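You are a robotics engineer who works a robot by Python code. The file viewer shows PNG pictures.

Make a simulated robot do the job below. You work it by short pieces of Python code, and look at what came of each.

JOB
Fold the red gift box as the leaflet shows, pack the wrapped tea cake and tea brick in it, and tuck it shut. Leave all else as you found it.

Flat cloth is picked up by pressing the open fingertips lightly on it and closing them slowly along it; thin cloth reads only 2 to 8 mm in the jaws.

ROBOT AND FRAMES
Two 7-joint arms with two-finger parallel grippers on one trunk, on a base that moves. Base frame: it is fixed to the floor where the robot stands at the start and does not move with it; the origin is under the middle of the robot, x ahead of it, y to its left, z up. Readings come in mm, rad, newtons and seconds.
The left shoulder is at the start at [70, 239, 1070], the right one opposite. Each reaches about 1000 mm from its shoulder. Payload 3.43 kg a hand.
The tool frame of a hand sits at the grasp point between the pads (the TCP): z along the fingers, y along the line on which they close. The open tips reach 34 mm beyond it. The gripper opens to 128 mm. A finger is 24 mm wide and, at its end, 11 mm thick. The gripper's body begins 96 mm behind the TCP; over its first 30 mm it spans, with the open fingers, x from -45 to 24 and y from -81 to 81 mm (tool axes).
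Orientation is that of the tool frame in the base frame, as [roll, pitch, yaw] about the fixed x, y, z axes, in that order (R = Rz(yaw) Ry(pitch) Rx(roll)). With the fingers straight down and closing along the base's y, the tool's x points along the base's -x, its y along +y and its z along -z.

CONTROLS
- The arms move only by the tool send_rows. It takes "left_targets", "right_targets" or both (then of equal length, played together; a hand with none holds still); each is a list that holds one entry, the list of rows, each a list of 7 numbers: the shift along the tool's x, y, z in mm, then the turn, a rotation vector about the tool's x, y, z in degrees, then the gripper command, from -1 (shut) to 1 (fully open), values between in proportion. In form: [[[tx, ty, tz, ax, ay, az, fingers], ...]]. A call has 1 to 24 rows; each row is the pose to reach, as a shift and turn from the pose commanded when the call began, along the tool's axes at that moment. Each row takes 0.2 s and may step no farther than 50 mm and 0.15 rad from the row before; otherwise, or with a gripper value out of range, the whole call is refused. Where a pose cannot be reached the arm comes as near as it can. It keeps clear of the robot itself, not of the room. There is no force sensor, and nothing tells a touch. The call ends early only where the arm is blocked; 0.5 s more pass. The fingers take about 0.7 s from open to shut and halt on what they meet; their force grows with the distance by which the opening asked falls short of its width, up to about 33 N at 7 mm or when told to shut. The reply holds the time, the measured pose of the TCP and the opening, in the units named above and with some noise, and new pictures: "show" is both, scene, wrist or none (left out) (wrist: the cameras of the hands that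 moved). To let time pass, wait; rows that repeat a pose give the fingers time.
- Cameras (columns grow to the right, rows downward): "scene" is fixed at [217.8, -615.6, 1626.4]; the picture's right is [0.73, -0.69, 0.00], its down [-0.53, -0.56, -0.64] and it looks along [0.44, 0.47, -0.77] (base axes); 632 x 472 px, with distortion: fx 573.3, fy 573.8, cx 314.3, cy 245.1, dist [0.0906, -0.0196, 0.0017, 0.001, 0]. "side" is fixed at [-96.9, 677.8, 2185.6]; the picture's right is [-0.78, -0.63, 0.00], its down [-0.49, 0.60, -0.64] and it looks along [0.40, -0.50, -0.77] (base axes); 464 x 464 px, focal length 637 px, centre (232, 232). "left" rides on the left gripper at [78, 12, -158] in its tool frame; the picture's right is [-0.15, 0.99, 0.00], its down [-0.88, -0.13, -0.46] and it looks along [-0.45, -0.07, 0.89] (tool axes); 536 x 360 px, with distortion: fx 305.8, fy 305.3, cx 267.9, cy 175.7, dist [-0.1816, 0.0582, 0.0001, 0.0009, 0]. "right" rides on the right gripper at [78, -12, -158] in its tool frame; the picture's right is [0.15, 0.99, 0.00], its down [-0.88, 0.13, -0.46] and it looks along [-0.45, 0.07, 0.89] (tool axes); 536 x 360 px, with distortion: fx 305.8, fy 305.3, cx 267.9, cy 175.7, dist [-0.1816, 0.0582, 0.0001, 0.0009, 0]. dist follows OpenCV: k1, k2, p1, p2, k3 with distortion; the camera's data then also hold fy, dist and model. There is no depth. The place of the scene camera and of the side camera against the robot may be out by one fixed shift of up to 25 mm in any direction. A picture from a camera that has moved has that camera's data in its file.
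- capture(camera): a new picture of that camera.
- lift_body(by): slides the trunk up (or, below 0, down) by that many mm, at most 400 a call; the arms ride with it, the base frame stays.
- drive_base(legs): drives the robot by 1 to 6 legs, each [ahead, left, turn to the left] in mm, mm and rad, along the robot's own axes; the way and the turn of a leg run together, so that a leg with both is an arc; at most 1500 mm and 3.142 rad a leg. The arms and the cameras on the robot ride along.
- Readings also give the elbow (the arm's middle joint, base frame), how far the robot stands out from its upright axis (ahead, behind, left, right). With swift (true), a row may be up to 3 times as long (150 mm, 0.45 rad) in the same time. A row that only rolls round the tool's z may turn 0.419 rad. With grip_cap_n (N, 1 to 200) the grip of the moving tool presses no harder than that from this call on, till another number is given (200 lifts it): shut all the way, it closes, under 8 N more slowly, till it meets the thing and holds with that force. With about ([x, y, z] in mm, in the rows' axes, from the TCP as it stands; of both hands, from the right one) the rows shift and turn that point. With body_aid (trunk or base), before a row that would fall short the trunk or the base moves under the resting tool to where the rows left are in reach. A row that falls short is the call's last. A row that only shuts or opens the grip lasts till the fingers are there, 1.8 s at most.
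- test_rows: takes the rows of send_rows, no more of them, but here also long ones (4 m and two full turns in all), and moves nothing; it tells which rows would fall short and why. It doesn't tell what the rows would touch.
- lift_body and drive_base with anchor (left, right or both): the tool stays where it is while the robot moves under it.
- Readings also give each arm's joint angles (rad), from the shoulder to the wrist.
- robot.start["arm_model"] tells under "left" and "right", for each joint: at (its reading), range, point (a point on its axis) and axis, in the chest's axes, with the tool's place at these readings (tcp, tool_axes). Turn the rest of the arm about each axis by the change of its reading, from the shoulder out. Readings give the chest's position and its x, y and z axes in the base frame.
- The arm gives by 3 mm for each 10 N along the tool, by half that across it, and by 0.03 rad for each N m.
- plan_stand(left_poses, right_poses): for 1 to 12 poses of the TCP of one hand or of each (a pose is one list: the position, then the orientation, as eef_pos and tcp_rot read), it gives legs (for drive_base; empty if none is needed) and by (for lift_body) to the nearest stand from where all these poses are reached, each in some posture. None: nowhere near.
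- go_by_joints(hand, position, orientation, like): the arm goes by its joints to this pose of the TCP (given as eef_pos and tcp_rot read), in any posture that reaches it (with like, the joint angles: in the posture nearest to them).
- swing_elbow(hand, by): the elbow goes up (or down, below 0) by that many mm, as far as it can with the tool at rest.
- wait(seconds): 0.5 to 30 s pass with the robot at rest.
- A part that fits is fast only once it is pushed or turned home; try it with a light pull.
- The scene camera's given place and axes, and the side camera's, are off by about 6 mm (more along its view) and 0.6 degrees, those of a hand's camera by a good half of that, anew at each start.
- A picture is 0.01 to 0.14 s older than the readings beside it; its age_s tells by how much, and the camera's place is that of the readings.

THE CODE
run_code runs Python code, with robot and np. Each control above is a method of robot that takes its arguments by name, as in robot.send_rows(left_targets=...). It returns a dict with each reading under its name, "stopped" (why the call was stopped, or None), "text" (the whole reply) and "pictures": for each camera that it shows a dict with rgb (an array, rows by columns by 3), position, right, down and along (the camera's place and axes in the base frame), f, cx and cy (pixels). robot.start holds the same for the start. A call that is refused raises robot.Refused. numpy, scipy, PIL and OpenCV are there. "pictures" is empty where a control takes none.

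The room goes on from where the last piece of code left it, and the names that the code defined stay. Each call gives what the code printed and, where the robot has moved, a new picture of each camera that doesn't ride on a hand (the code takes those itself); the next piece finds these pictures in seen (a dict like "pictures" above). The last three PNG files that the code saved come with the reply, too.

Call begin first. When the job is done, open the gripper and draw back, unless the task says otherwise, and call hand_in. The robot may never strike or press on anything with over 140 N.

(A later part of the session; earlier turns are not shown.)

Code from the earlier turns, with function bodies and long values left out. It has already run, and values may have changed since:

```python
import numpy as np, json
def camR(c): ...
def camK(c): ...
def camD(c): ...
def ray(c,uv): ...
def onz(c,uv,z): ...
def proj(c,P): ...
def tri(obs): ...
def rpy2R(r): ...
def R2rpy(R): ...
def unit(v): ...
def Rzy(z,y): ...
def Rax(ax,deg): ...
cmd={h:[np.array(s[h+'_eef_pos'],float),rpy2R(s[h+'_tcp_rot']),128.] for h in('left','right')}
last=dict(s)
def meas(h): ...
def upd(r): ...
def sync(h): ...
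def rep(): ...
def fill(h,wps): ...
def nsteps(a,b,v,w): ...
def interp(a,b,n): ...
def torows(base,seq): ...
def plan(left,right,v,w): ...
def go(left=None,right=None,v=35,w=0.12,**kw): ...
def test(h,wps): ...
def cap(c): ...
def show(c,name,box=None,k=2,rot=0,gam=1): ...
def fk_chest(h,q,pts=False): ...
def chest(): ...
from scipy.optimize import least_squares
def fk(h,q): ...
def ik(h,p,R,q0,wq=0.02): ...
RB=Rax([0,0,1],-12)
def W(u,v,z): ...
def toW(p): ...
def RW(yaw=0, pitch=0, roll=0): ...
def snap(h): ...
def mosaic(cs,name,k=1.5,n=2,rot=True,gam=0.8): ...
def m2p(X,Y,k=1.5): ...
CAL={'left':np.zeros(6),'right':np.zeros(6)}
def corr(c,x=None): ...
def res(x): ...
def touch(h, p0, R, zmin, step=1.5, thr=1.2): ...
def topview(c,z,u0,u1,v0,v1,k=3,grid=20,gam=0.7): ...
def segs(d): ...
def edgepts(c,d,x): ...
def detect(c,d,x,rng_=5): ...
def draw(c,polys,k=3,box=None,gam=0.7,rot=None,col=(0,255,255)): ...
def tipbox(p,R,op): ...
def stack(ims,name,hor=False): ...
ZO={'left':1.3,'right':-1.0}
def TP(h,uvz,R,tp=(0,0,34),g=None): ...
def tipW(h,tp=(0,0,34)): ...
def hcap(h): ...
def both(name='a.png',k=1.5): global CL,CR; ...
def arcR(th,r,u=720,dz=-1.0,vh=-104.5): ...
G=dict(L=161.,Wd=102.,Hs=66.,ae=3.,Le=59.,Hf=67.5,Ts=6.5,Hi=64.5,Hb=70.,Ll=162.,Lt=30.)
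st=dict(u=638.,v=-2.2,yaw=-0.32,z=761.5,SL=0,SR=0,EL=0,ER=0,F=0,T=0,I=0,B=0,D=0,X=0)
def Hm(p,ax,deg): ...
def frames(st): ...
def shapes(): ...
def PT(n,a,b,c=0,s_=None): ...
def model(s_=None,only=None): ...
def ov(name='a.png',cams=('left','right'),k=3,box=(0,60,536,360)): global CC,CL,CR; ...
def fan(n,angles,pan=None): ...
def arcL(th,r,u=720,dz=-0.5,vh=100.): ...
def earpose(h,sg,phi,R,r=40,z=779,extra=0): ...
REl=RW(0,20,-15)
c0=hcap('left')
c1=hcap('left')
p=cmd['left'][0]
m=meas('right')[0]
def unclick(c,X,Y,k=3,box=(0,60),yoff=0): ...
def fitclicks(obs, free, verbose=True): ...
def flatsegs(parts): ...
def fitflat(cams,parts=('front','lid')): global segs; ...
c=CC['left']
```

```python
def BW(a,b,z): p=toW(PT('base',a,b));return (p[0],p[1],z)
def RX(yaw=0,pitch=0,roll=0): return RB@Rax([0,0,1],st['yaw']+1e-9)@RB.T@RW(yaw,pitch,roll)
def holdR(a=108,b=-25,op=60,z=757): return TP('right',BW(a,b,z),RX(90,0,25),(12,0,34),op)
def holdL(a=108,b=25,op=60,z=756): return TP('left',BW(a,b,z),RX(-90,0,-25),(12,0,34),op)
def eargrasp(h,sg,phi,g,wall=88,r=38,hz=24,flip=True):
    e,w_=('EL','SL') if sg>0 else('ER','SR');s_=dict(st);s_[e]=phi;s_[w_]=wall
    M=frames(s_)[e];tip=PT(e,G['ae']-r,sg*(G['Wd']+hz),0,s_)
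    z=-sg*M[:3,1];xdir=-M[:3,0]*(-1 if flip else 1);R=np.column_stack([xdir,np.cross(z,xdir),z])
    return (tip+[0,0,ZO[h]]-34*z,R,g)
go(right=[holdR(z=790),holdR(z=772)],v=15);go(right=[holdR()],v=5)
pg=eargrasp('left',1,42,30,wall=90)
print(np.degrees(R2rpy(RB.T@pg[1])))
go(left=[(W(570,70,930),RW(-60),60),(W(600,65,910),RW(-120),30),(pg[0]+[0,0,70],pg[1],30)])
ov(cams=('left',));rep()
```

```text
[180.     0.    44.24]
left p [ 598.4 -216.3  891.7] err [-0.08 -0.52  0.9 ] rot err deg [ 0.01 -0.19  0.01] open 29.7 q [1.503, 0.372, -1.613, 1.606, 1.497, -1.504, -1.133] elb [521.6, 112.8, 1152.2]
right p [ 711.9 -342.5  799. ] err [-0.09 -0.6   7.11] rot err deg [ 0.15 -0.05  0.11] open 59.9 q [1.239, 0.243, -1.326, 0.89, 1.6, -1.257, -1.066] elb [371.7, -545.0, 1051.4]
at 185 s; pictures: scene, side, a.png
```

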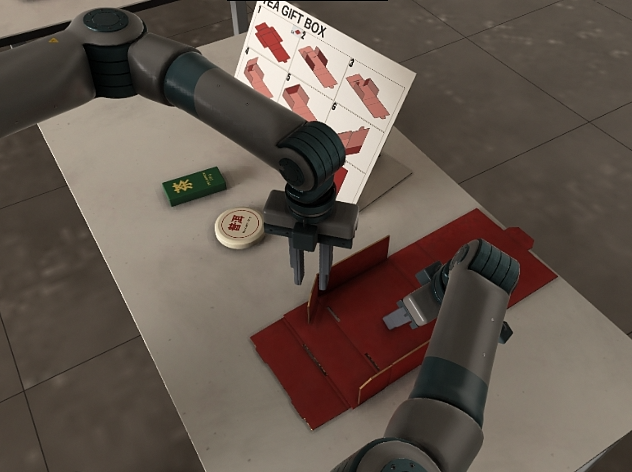

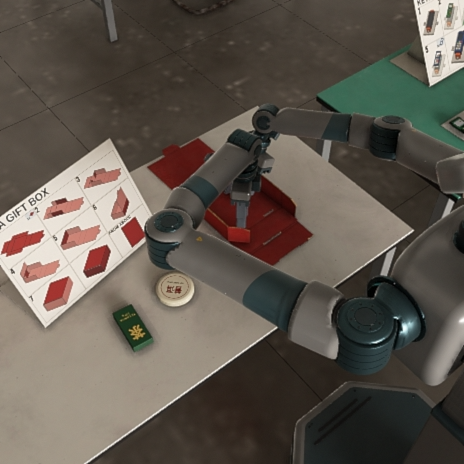

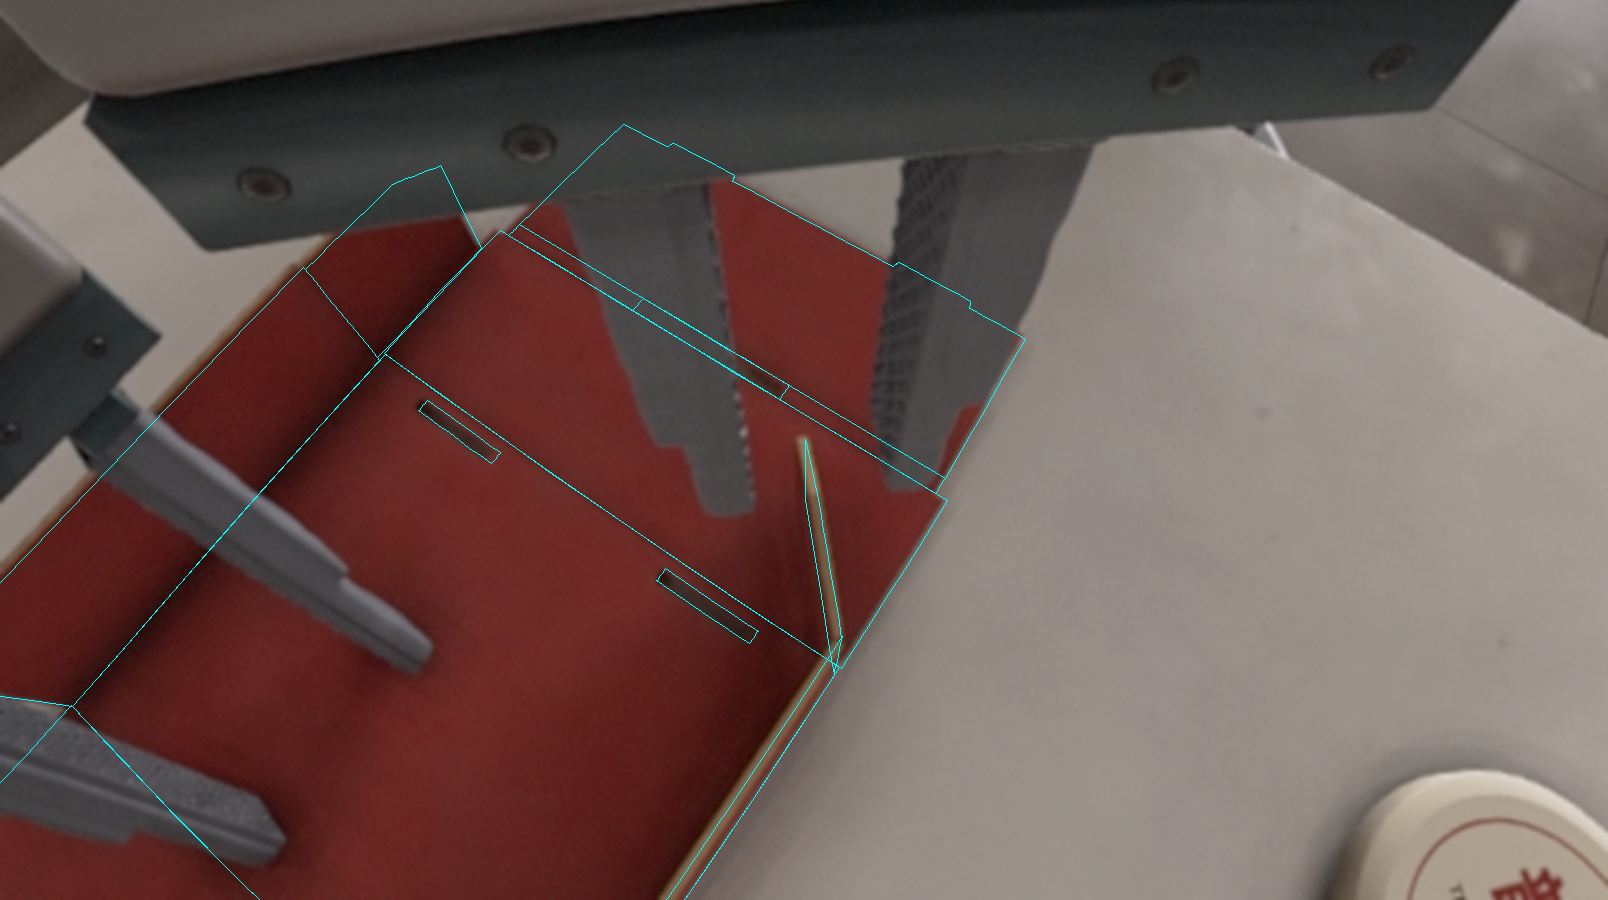

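```python
go(left=[pg],v=15)
go(left=[(None,None,2.0)]);upd(robot.wait(seconds=0.5));print(last['left_opening'])
def guard(h,ref,lim=2.5):
    d=meas(h)[0]-ref
    if np.linalg.norm(d)>lim: raise RuntimeError('holding hand shoved %s'%d)
ref=meas('right')[0].copy()
for f0 in range(42,102,12):
    go(left=[eargrasp('left',1,f,2.0,wall=88.5) for f in(f0+4,f0+8,f0+12)]);print(f0+12,meas('left')[0]-cmd['left'][0],last['left_opening'],meas('right')[0]-ref);guard('right',ref)
st['EL']=102;st['SL']=88.5;ov()
```

```text
1.7
54 [1.44 0.41 0.72] 1.7 [0.2 0.1 0. ]
66 [0.83 0.09 1.21] 1.7 [0.2 0.1 0.1]
78 [ 0.9  -0.21  0.95] 1.7 [0.3 0.1 0. ]
90 [1.46 0.25 1.23] 1.7 [0.2 0.1 0. ]
102 [ 0.63 -0.83  2.55] 1.7 [0.2 0.1 0. ]
at 192 s; pictures: scene, side, a.png
```

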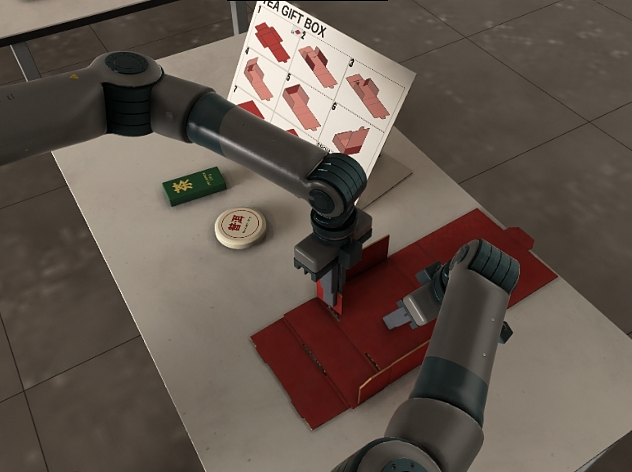

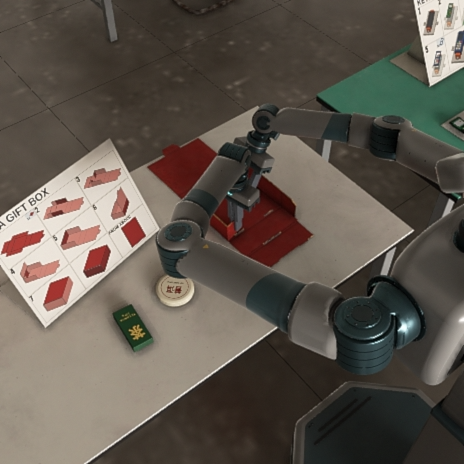

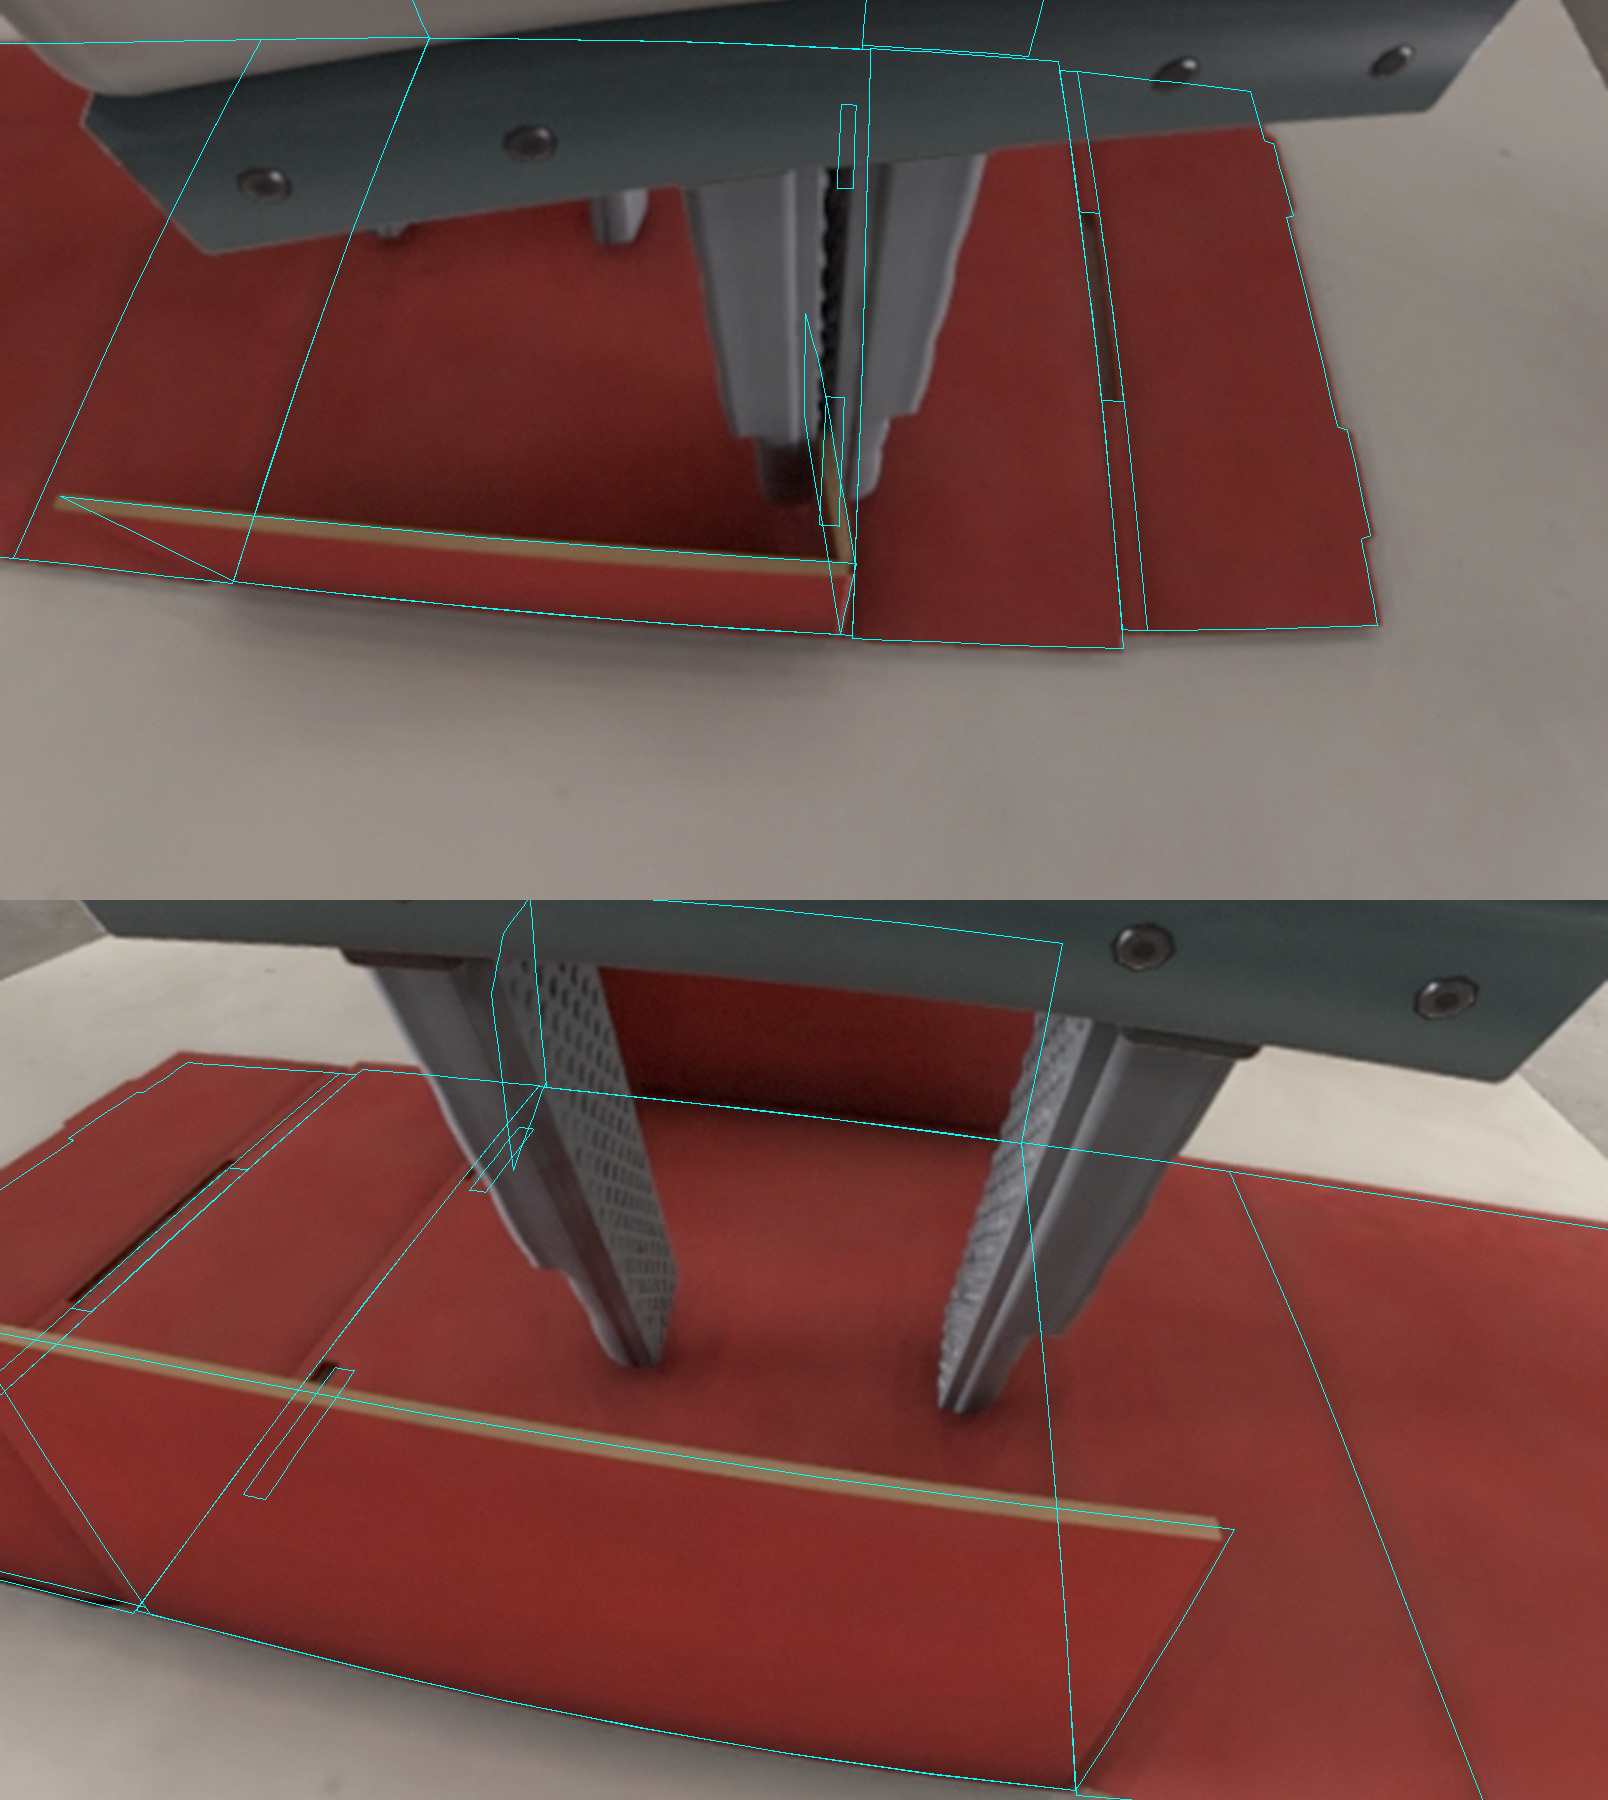

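```python
for fs in((106,110,114),(118,122,125,128)):
    go(left=[eargrasp('left',1,f,2.0,wall=88.5) for f in fs]);print(fs[-1],meas('left')[0]-cmd['left'][0],last['left_opening'],meas('right')[0]-ref);guard('right',ref)
upd(robot.wait(seconds=1))
go(left=[eargrasp('left',1,f,2.0,wall=88.5) for f in(122,115,108,101,95,90)])
go(left=[(None,None,30)]);upd(robot.wait(seconds=0.5))
go(left=[(cmd['left'][0]+[0,0,60],)],v=15)
st['EL']=90;ov(cams=('left',))
```

```text
114 [-0.43 -0.67  0.31] 1.7 [0.2 0.1 0.1]
128 [ 0.93 -0.42  0.64] 1.7 [0.2 0.2 0. ]
at 201 s; pictures: scene, side, a.png
```

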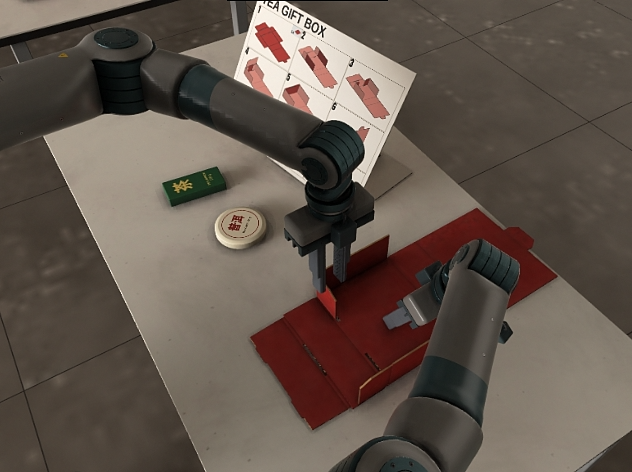

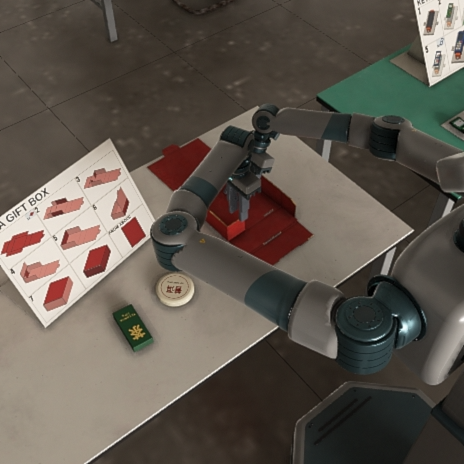

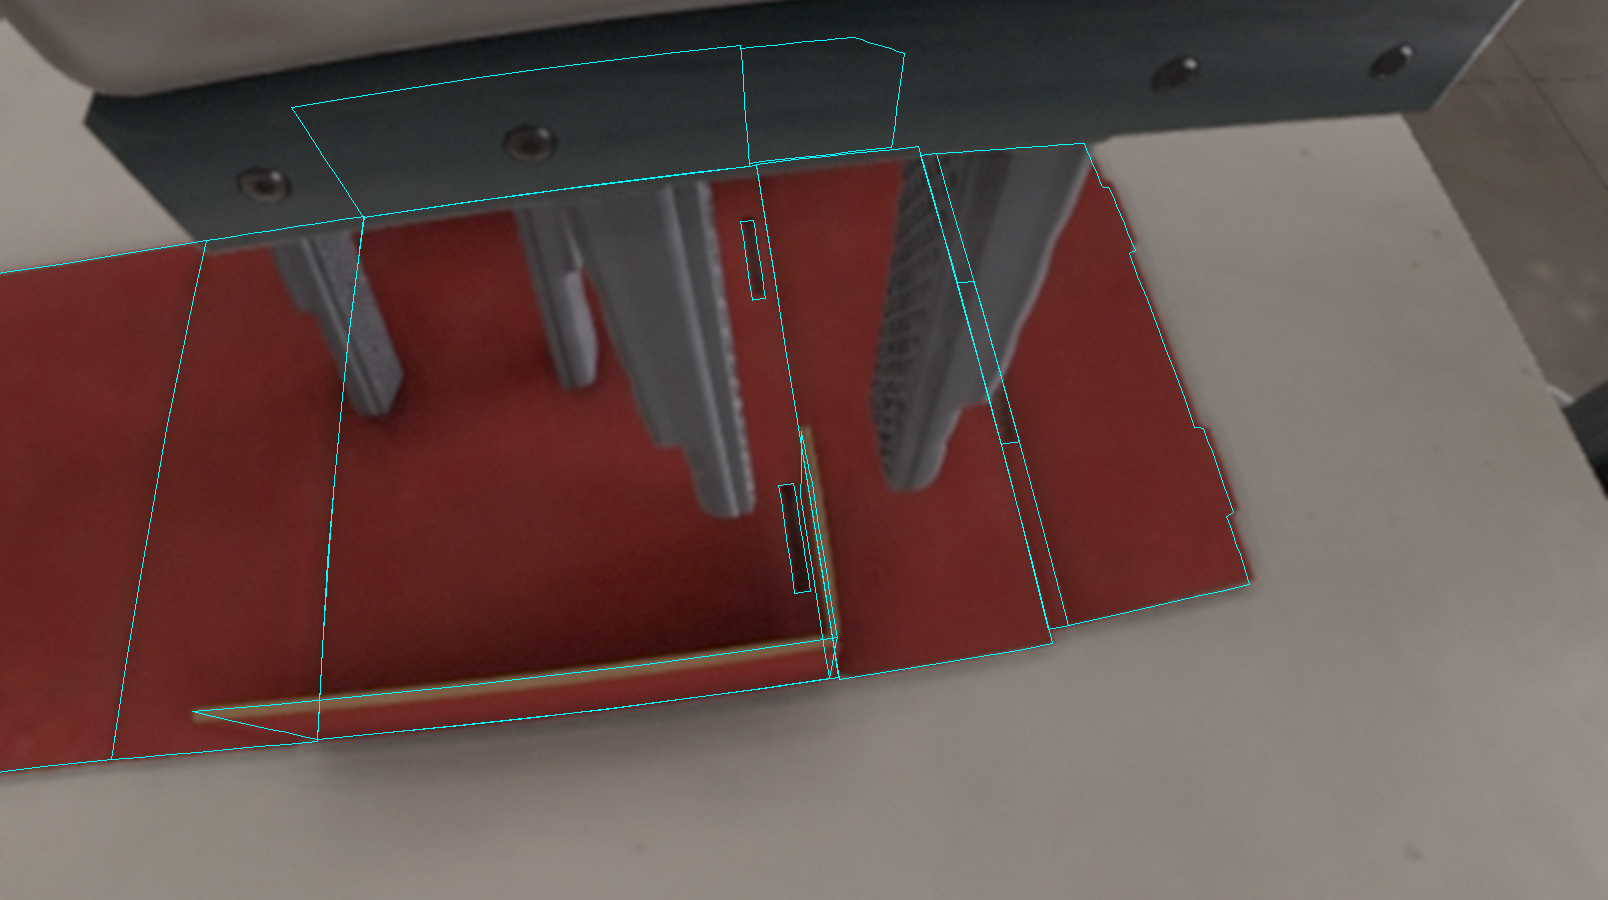

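```python
st['EL']=88
go(right=[holdR(z=790)],v=10)
go(right=[holdR(z=860,b=-60),TP('right',BW(40,-150,890),RX(90),(0,0,34),40)],v=30)
pg=eargrasp('right',-1,0,30,wall=92)
go(left=[holdL(z=870),holdL(z=772)],right=[TP('right',BW(0,-130,890),RX(135),(0,0,34),30),(pg[0]+[0,0,70],pg[1],30)])
go(left=[holdL()],v=5)
ov();rep()
```

```text
left p [ 722.4 -286.5  799. ] err [ 0.75 -0.76  5.81] rot err deg [ 0.   -0.08  0.12] open 59.8 q [1.237, 0.229, -1.353, 0.937, 1.571, -1.203, -0.922] elb [501.3, 57.2, 1055.0]
right p [ 556.7 -389.1  888.1] err [-2.25 -0.98 -0.36] rot err deg [ 0.04 -0.24 -0.16] open 29.8 q [1.44, 0.485, -1.536, 1.681, 1.431, -1.583, -1.984] elb [338.7, -639.1, 1135.1]
at 210 s; pictures: scene, side, a.png
```

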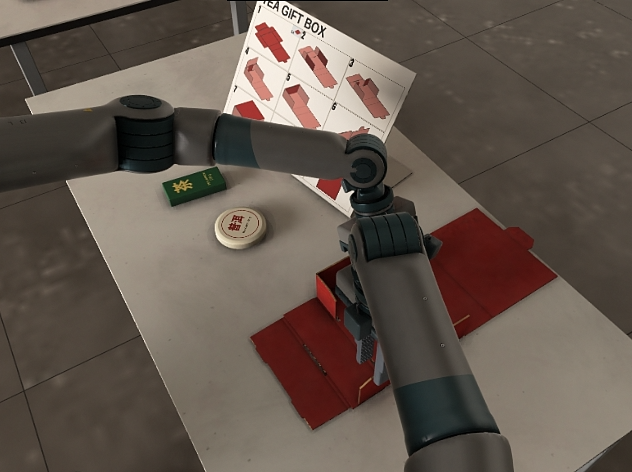

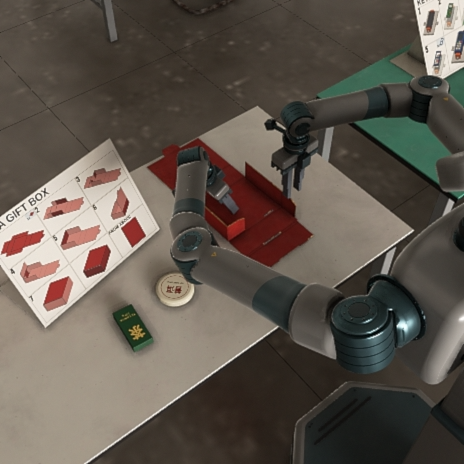

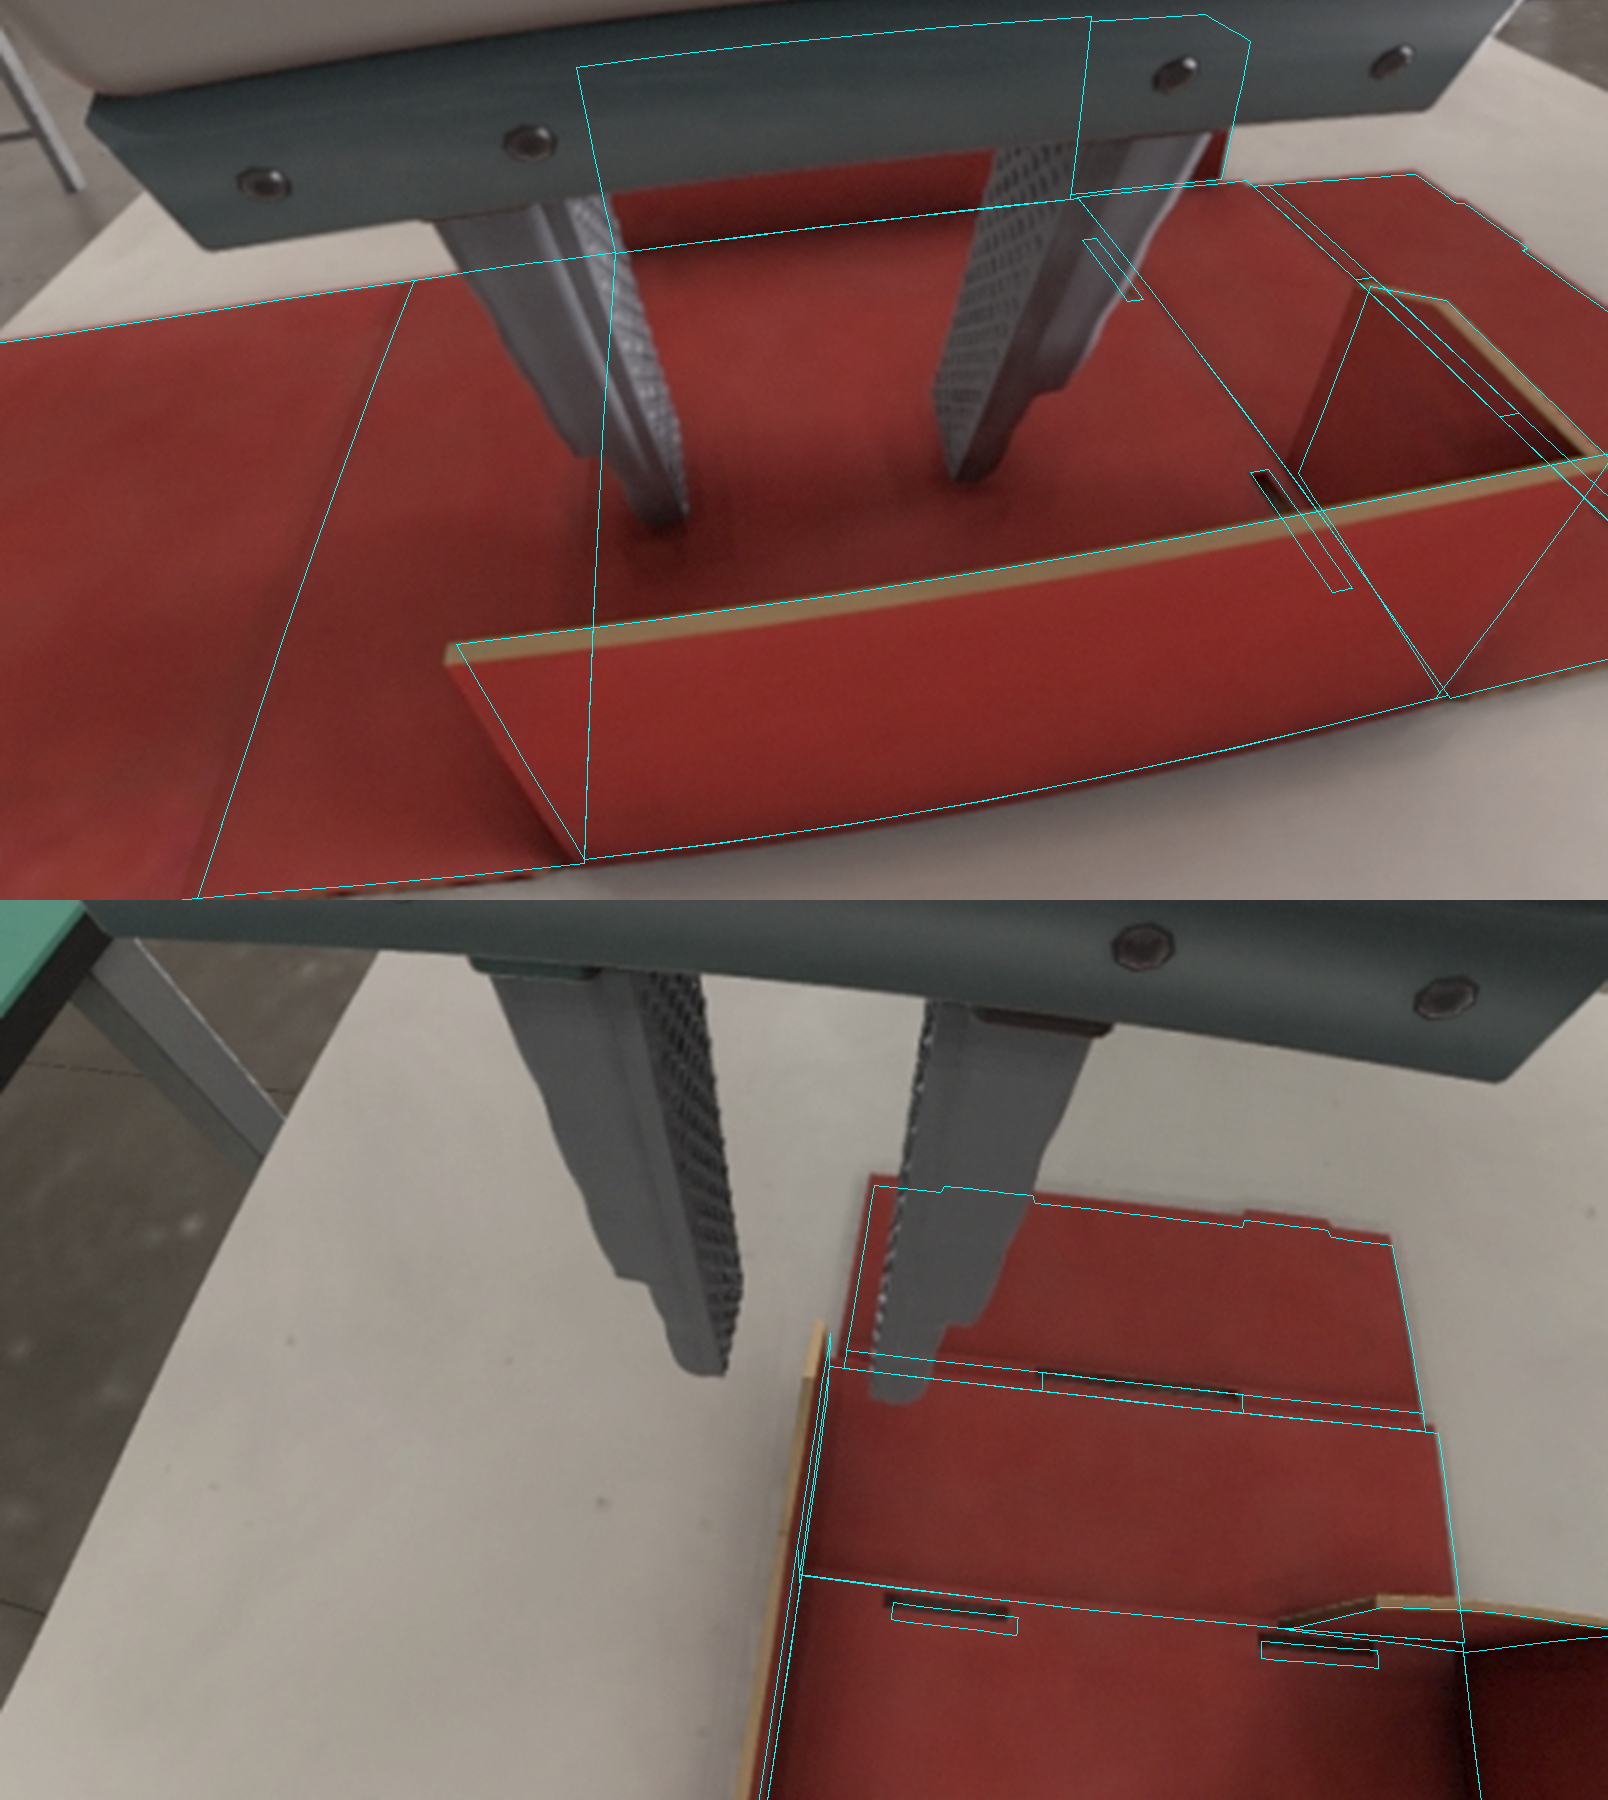

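```python
stL=dict(st);c=CC['right']
fitclicks([(c,unclick(c,870,1174,yoff=900),'I',-138.5,-96,1.5),(c,unclick(c,1389,1236,yoff=900),'I',-138.5,96,1.5),(c,unclick(c,947,1607,yoff=900),'base',7,-55.5,1.5),(c,unclick(c,1318,1644,yoff=900),'base',7,55.5,1.5)],['u','v','yaw'])
fitclicks([(c,unclick(c,783,1533,yoff=900),'SR',3,-168),(c,unclick(c,808,1378,yoff=900),'ER',-37,-166.5),(c,unclick(c,820,1322,yoff=900),'ER',-56,-156.5)],['SR','ER'])
stR=dict(st)
```

```text
{'u': 647.6, 'v': -19.7, 'yaw': 2.1} res [-0.1 -0.4  0.1 -0.  -0.7  0.1  0.8  0. ]
{'SR': 90.5, 'ER': 0.0} res [-0.1  0.9 -0.2  1.5 -0.   0.4]
at 210 s; pictures: none, as the robot has not moved
```

```python
pg=eargrasp('right',-1,0,30,wall=90.5)
go(right=[(pg[0]+[0,0,50],pg[1],30),pg],v=15)
go(right=[(None,None,2.0)]);upd(robot.wait(seconds=0.5));print(last['right_opening'])
ref=meas('left')[0].copy()
go(right=[eargrasp('right',-1,0,2.0,wall=88.5)])
for f0 in range(0,120,12):
    go(right=[eargrasp('right',-1,f,2.0,wall=88.5) for f in(f0+4,f0+8,f0+12)]);print(f0+12,meas('right')[0]-cmd['right'][0],last['right_opening'],meas('left')[0]-ref);guard('left',ref)
go(right=[eargrasp('right',-1,f,2.0,wall=88.5) for f in(124,128)]);guard('left',ref)
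upd(robot.wait(seconds=1))
go(right=[eargrasp('right',-1,f,2.0,wall=88.5) for f in(122,115,108,101,95,88)])
go(right=[(None,None,30)]);upd(robot.wait(seconds=0.5))
go(right=[(cmd['right'][0]+[0,0,60],)],v=15)
st['ER']=90;ov(cams=('right',))
```

```text
2.1
12 [-0.16 -0.21  1.41] 2.1 [ 0.  -0.3  0. ]
24 [-0.08  0.17 -0.18] 2.1 [-0.8  0.4 -0.6]
36 [0.32 1.28 0.14] 2.1 [-1.   0.1 -0.6]
48 [0.76 1.19 1.58] 2.1 [-1.3 -0.1 -0.7]
60 [0.03 1.7  0.96] 2.1 [-1.3  0.3 -0.5]
72 [ 1.12  1.87 -1.03] 2.1 [-1.7  0.  -0.5]
84 [0.38 2.08 1.13] 2.1 [-2.  -2.  -0.7]
Traceback (most recent call last):
  File "code40", line 8, in <module>
    go(right=[eargrasp('right',-1,f,2.0,wall=88.5) for f in(f0+4,f0+8,f0+12)]);print(f0+12,meas('right')[0]-cmd['right'][0],last['right_opening'],meas('left')[0]-ref);guard('left',ref)
                                                                                                                                                                       ~~~~~^^^^^^^^^^^^
  File "code36", line 6, in guard
    if np.linalg.norm(d)>lim: raise RuntimeError('holding hand shoved %s'%d)
                              ^^^^^^^^^^^^^^^^^^^^^^^^^^^^^^^^^^^^^^^^^^^^^^
RuntimeError: holding hand shoved [-2.  -2.  -0.7]
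at 220 s; pictures: scene, side
```

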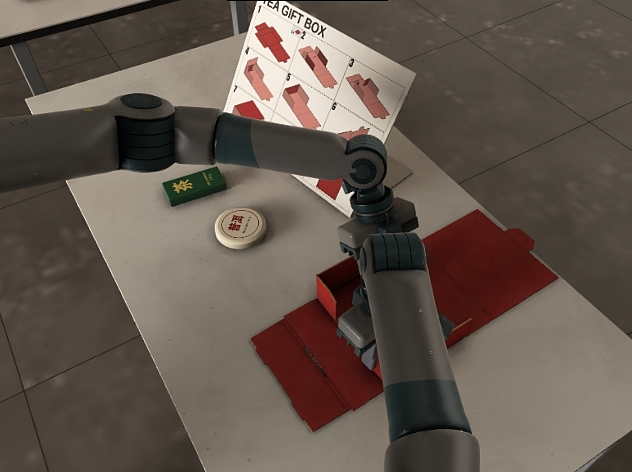

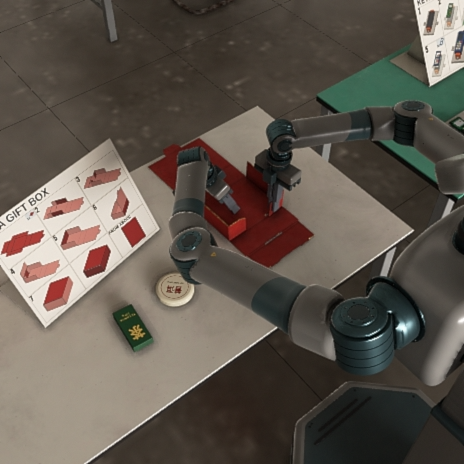

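```python
go(right=[(None,None,7)]);upd(robot.wait(seconds=0.5));print(meas('right')[0]-cmd['right'][0],last['right_opening'],meas('left')[0]-ref)
st['ER']=84;ov()
```

```text
[0.78 1.38 0.23] 6.3 [-1.5  0.9 -0.3]
at 222 s; pictures: scene, side, a.png
```

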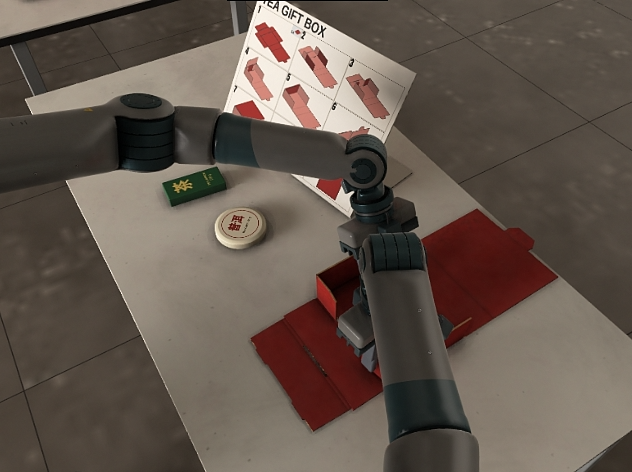

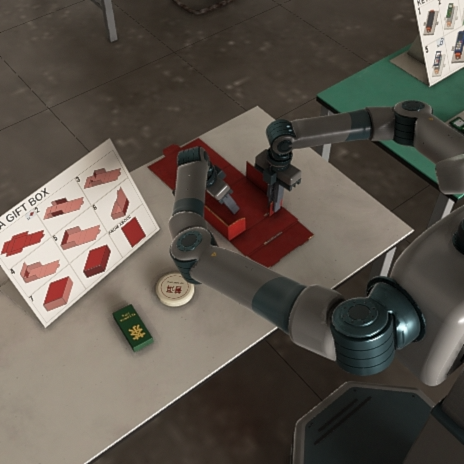

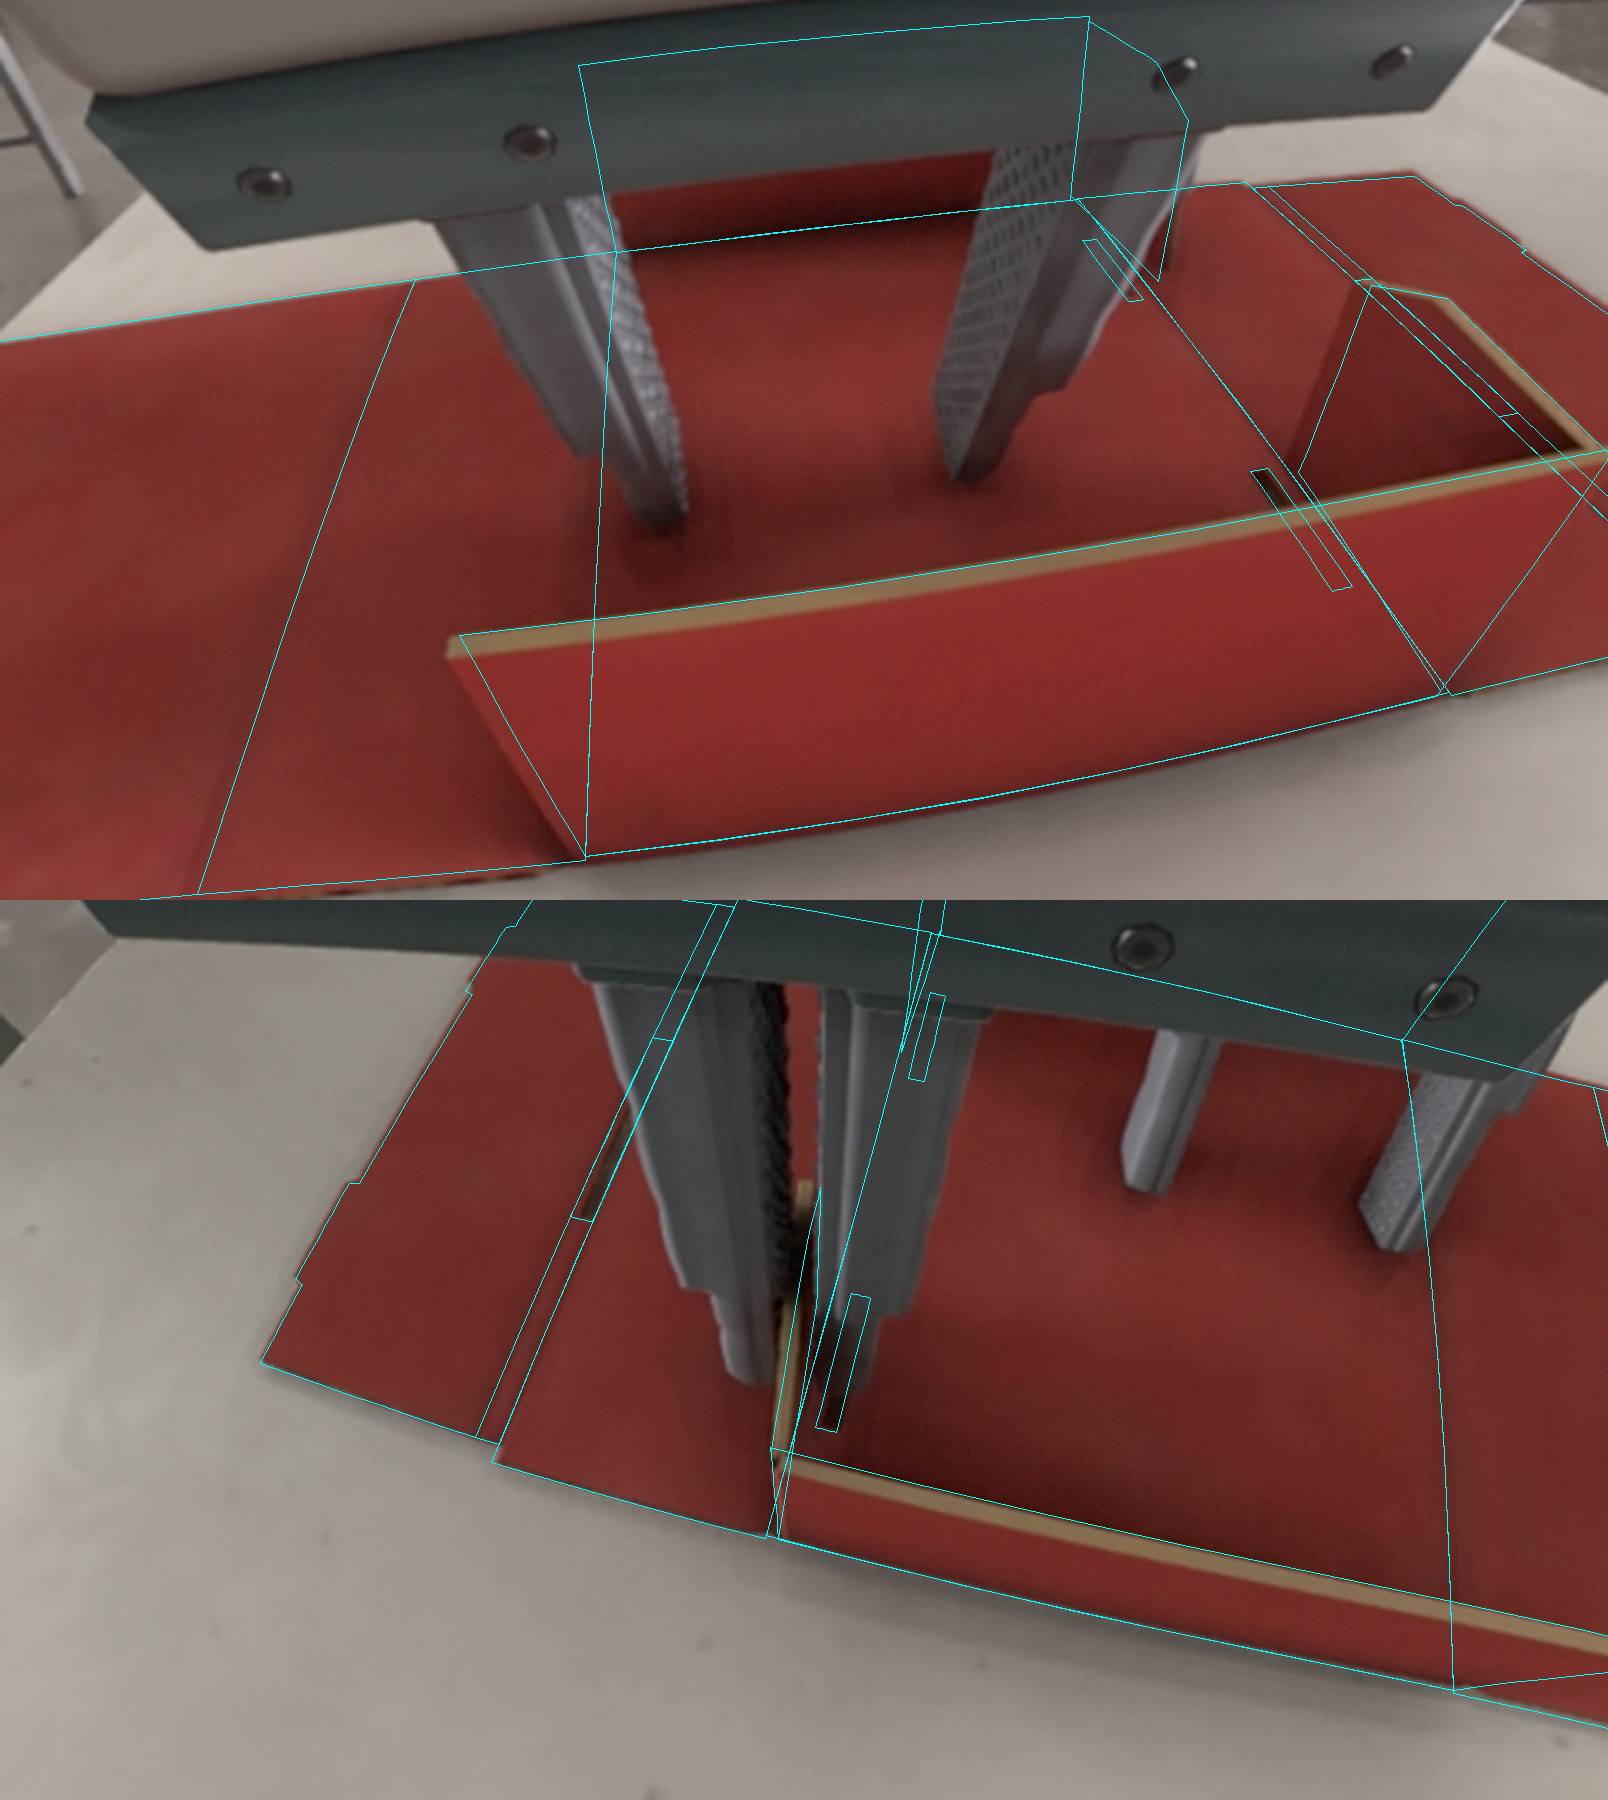

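```python
st['u']+=2.0
go(right=[eargrasp('right',-1,84,7,wall=89.5)])
go(right=[(None,None,2.0)]);upd(robot.wait(seconds=0.5));ref=meas('left')[0].copy()
for fs in((88,92,96),(100,104,108),(112,116,120),(124,128)):
    go(right=[eargrasp('right',-1,f,2.0,wall=88) for f in fs]);print(fs[-1],meas('right')[0]-cmd['right'][0],last['right_opening'],meas('left')[0]-ref);guard('left',ref,3.5)
upd(robot.wait(seconds=1))
go(right=[eargrasp('right',-1,f,2.0,wall=88) for f in(122,115,108,101,95,88)])
go(right=[(None,None,30)]);upd(robot.wait(seconds=0.5))
go(right=[(cmd['right'][0]+[0,0,60],)],v=15)
st['u']-=2.0;st['ER']=90;ov(cams=('right',))
```

```text
96 [ 0.69 -0.03 -0.18] 2.2 [0.1 0.2 0. ]
108 [ 0.32 -0.26  1.07] 2.2 [0.1 0.2 0. ]
120 [ 1.53  0.67 -0.71] 2.2 [-0.1  0.3 -0.1]
128 [0.71 1.15 0.99] 2.2 [-0.1  0.3  0. ]
at 234 s; pictures: scene, side, a.png
```

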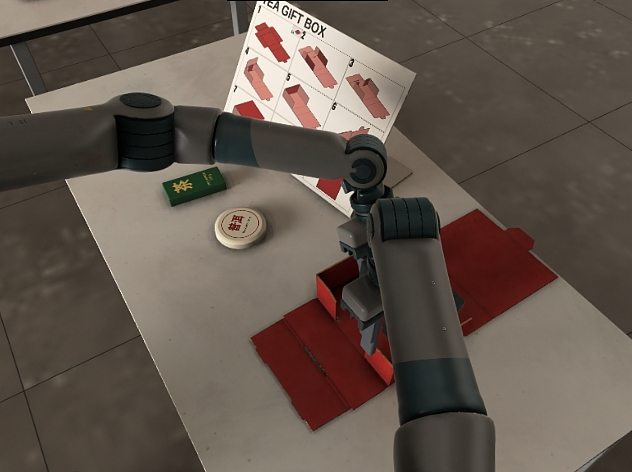

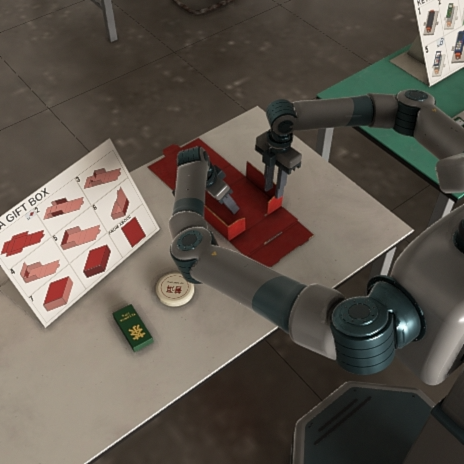

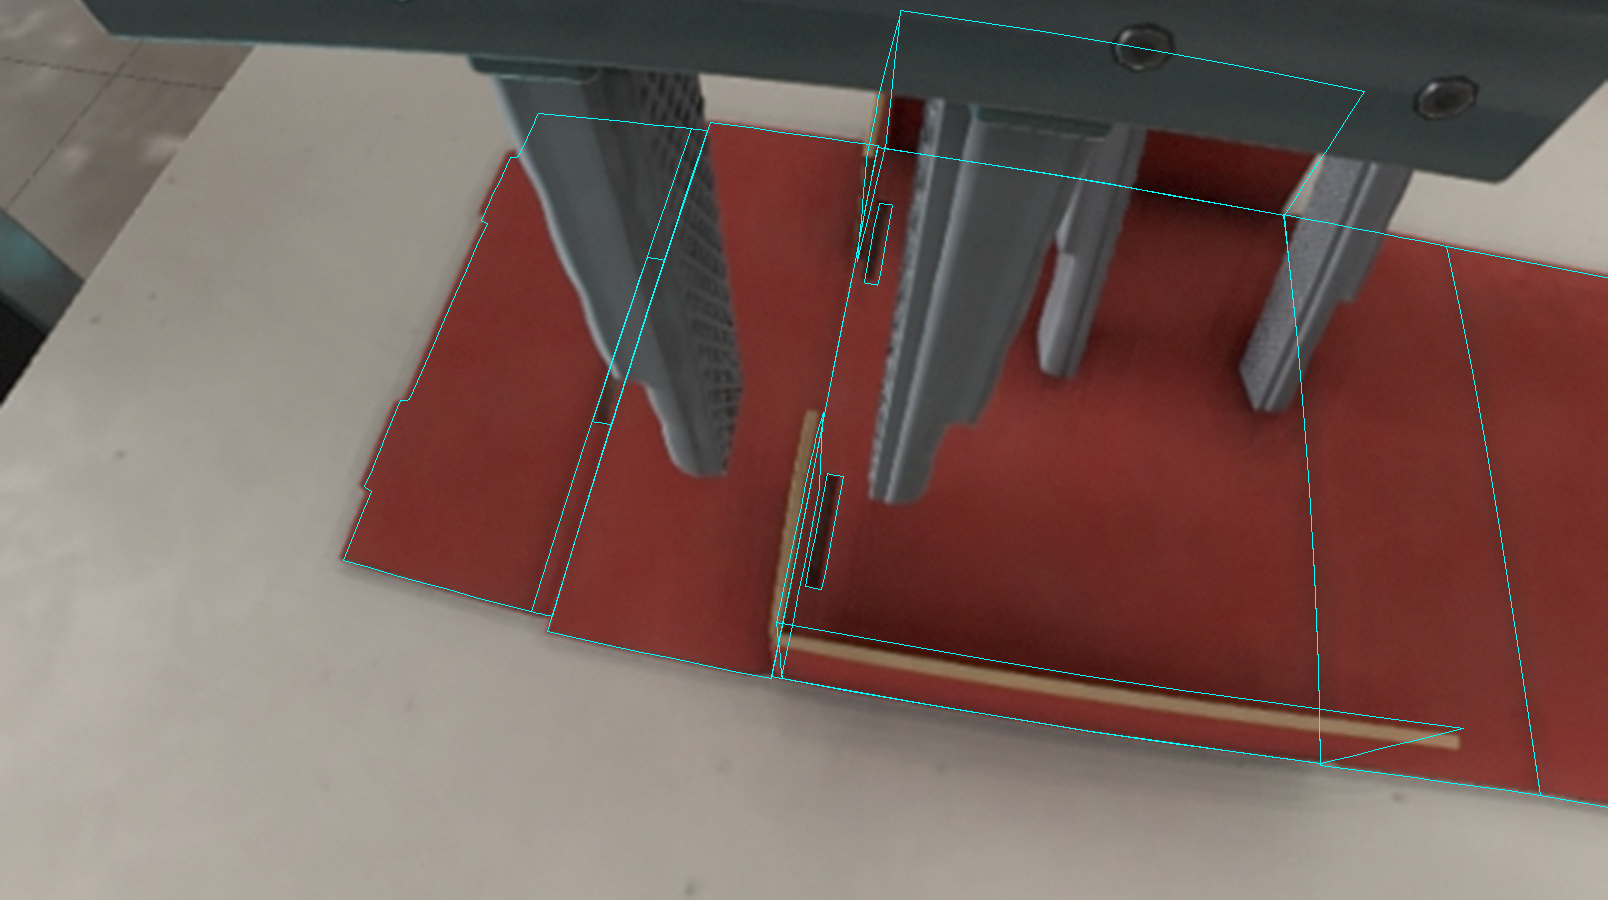

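```python
st.update(ER=87,SR=88.5)
go(left=[holdL(z=775)],v=8);go(left=[holdL(a=125,b=45,op=36,z=775)],v=12);go(left=[holdL(a=125,b=45,op=36)],v=5)
RF=RX(90,1.9);tpF=(0,55,34)
go(right=[TP('right',BW(-100,-30,860),RF,tpF,110),TP('right',BW(-146,-15,820),RF,tpF,110),TP('right',BW(-146,-15,770),RF,tpF,110)])
c=hcap('right');fitflat([c],('front',))
go(right=[TP('right',BW(-145,-15,759.3),RF,tpF,110)],v=4)
def tipB(h,tp=(0,0,34)):
    M=frames(st)['base'];p=W(*tipW(h,tp));q=M[:3,:3].T@(p-M[:3,3]);return np.array([q[0],q[1],p[2]])
cs=[]
for a_ in(-145,-142,-140,-138.5,-137,-135.5):
    go(right=[TP('right',BW(a_,-15,759.5),RF,tpF,110)]);print(a_,tipB('right',tpF),last['right_opening']);cs.append(hcap('right'))
stack([draw(c,[],k=6,box=(160,170,210,250)) for c in cs],'a.png',hor=True);ov('b.png',cams=('right',))
```

```text
pose [648.9  -18.89   2.17] [36] 0.24
-145 [-144.2   -15.48  762.3 ] 110.8
-142 [-141.8   -14.45  761.05] 110.9
-140 [-141.97  -15.36  760.81] 110.9
-138.5 [-139.52  -14.73  760.71] 110.8
-137 [-137.92  -15.18  760.55] 110.9
-135.5 [-137.42  -14.46  761.36] 110.7
at 244 s; pictures: scene, side, a.png, b.png
```

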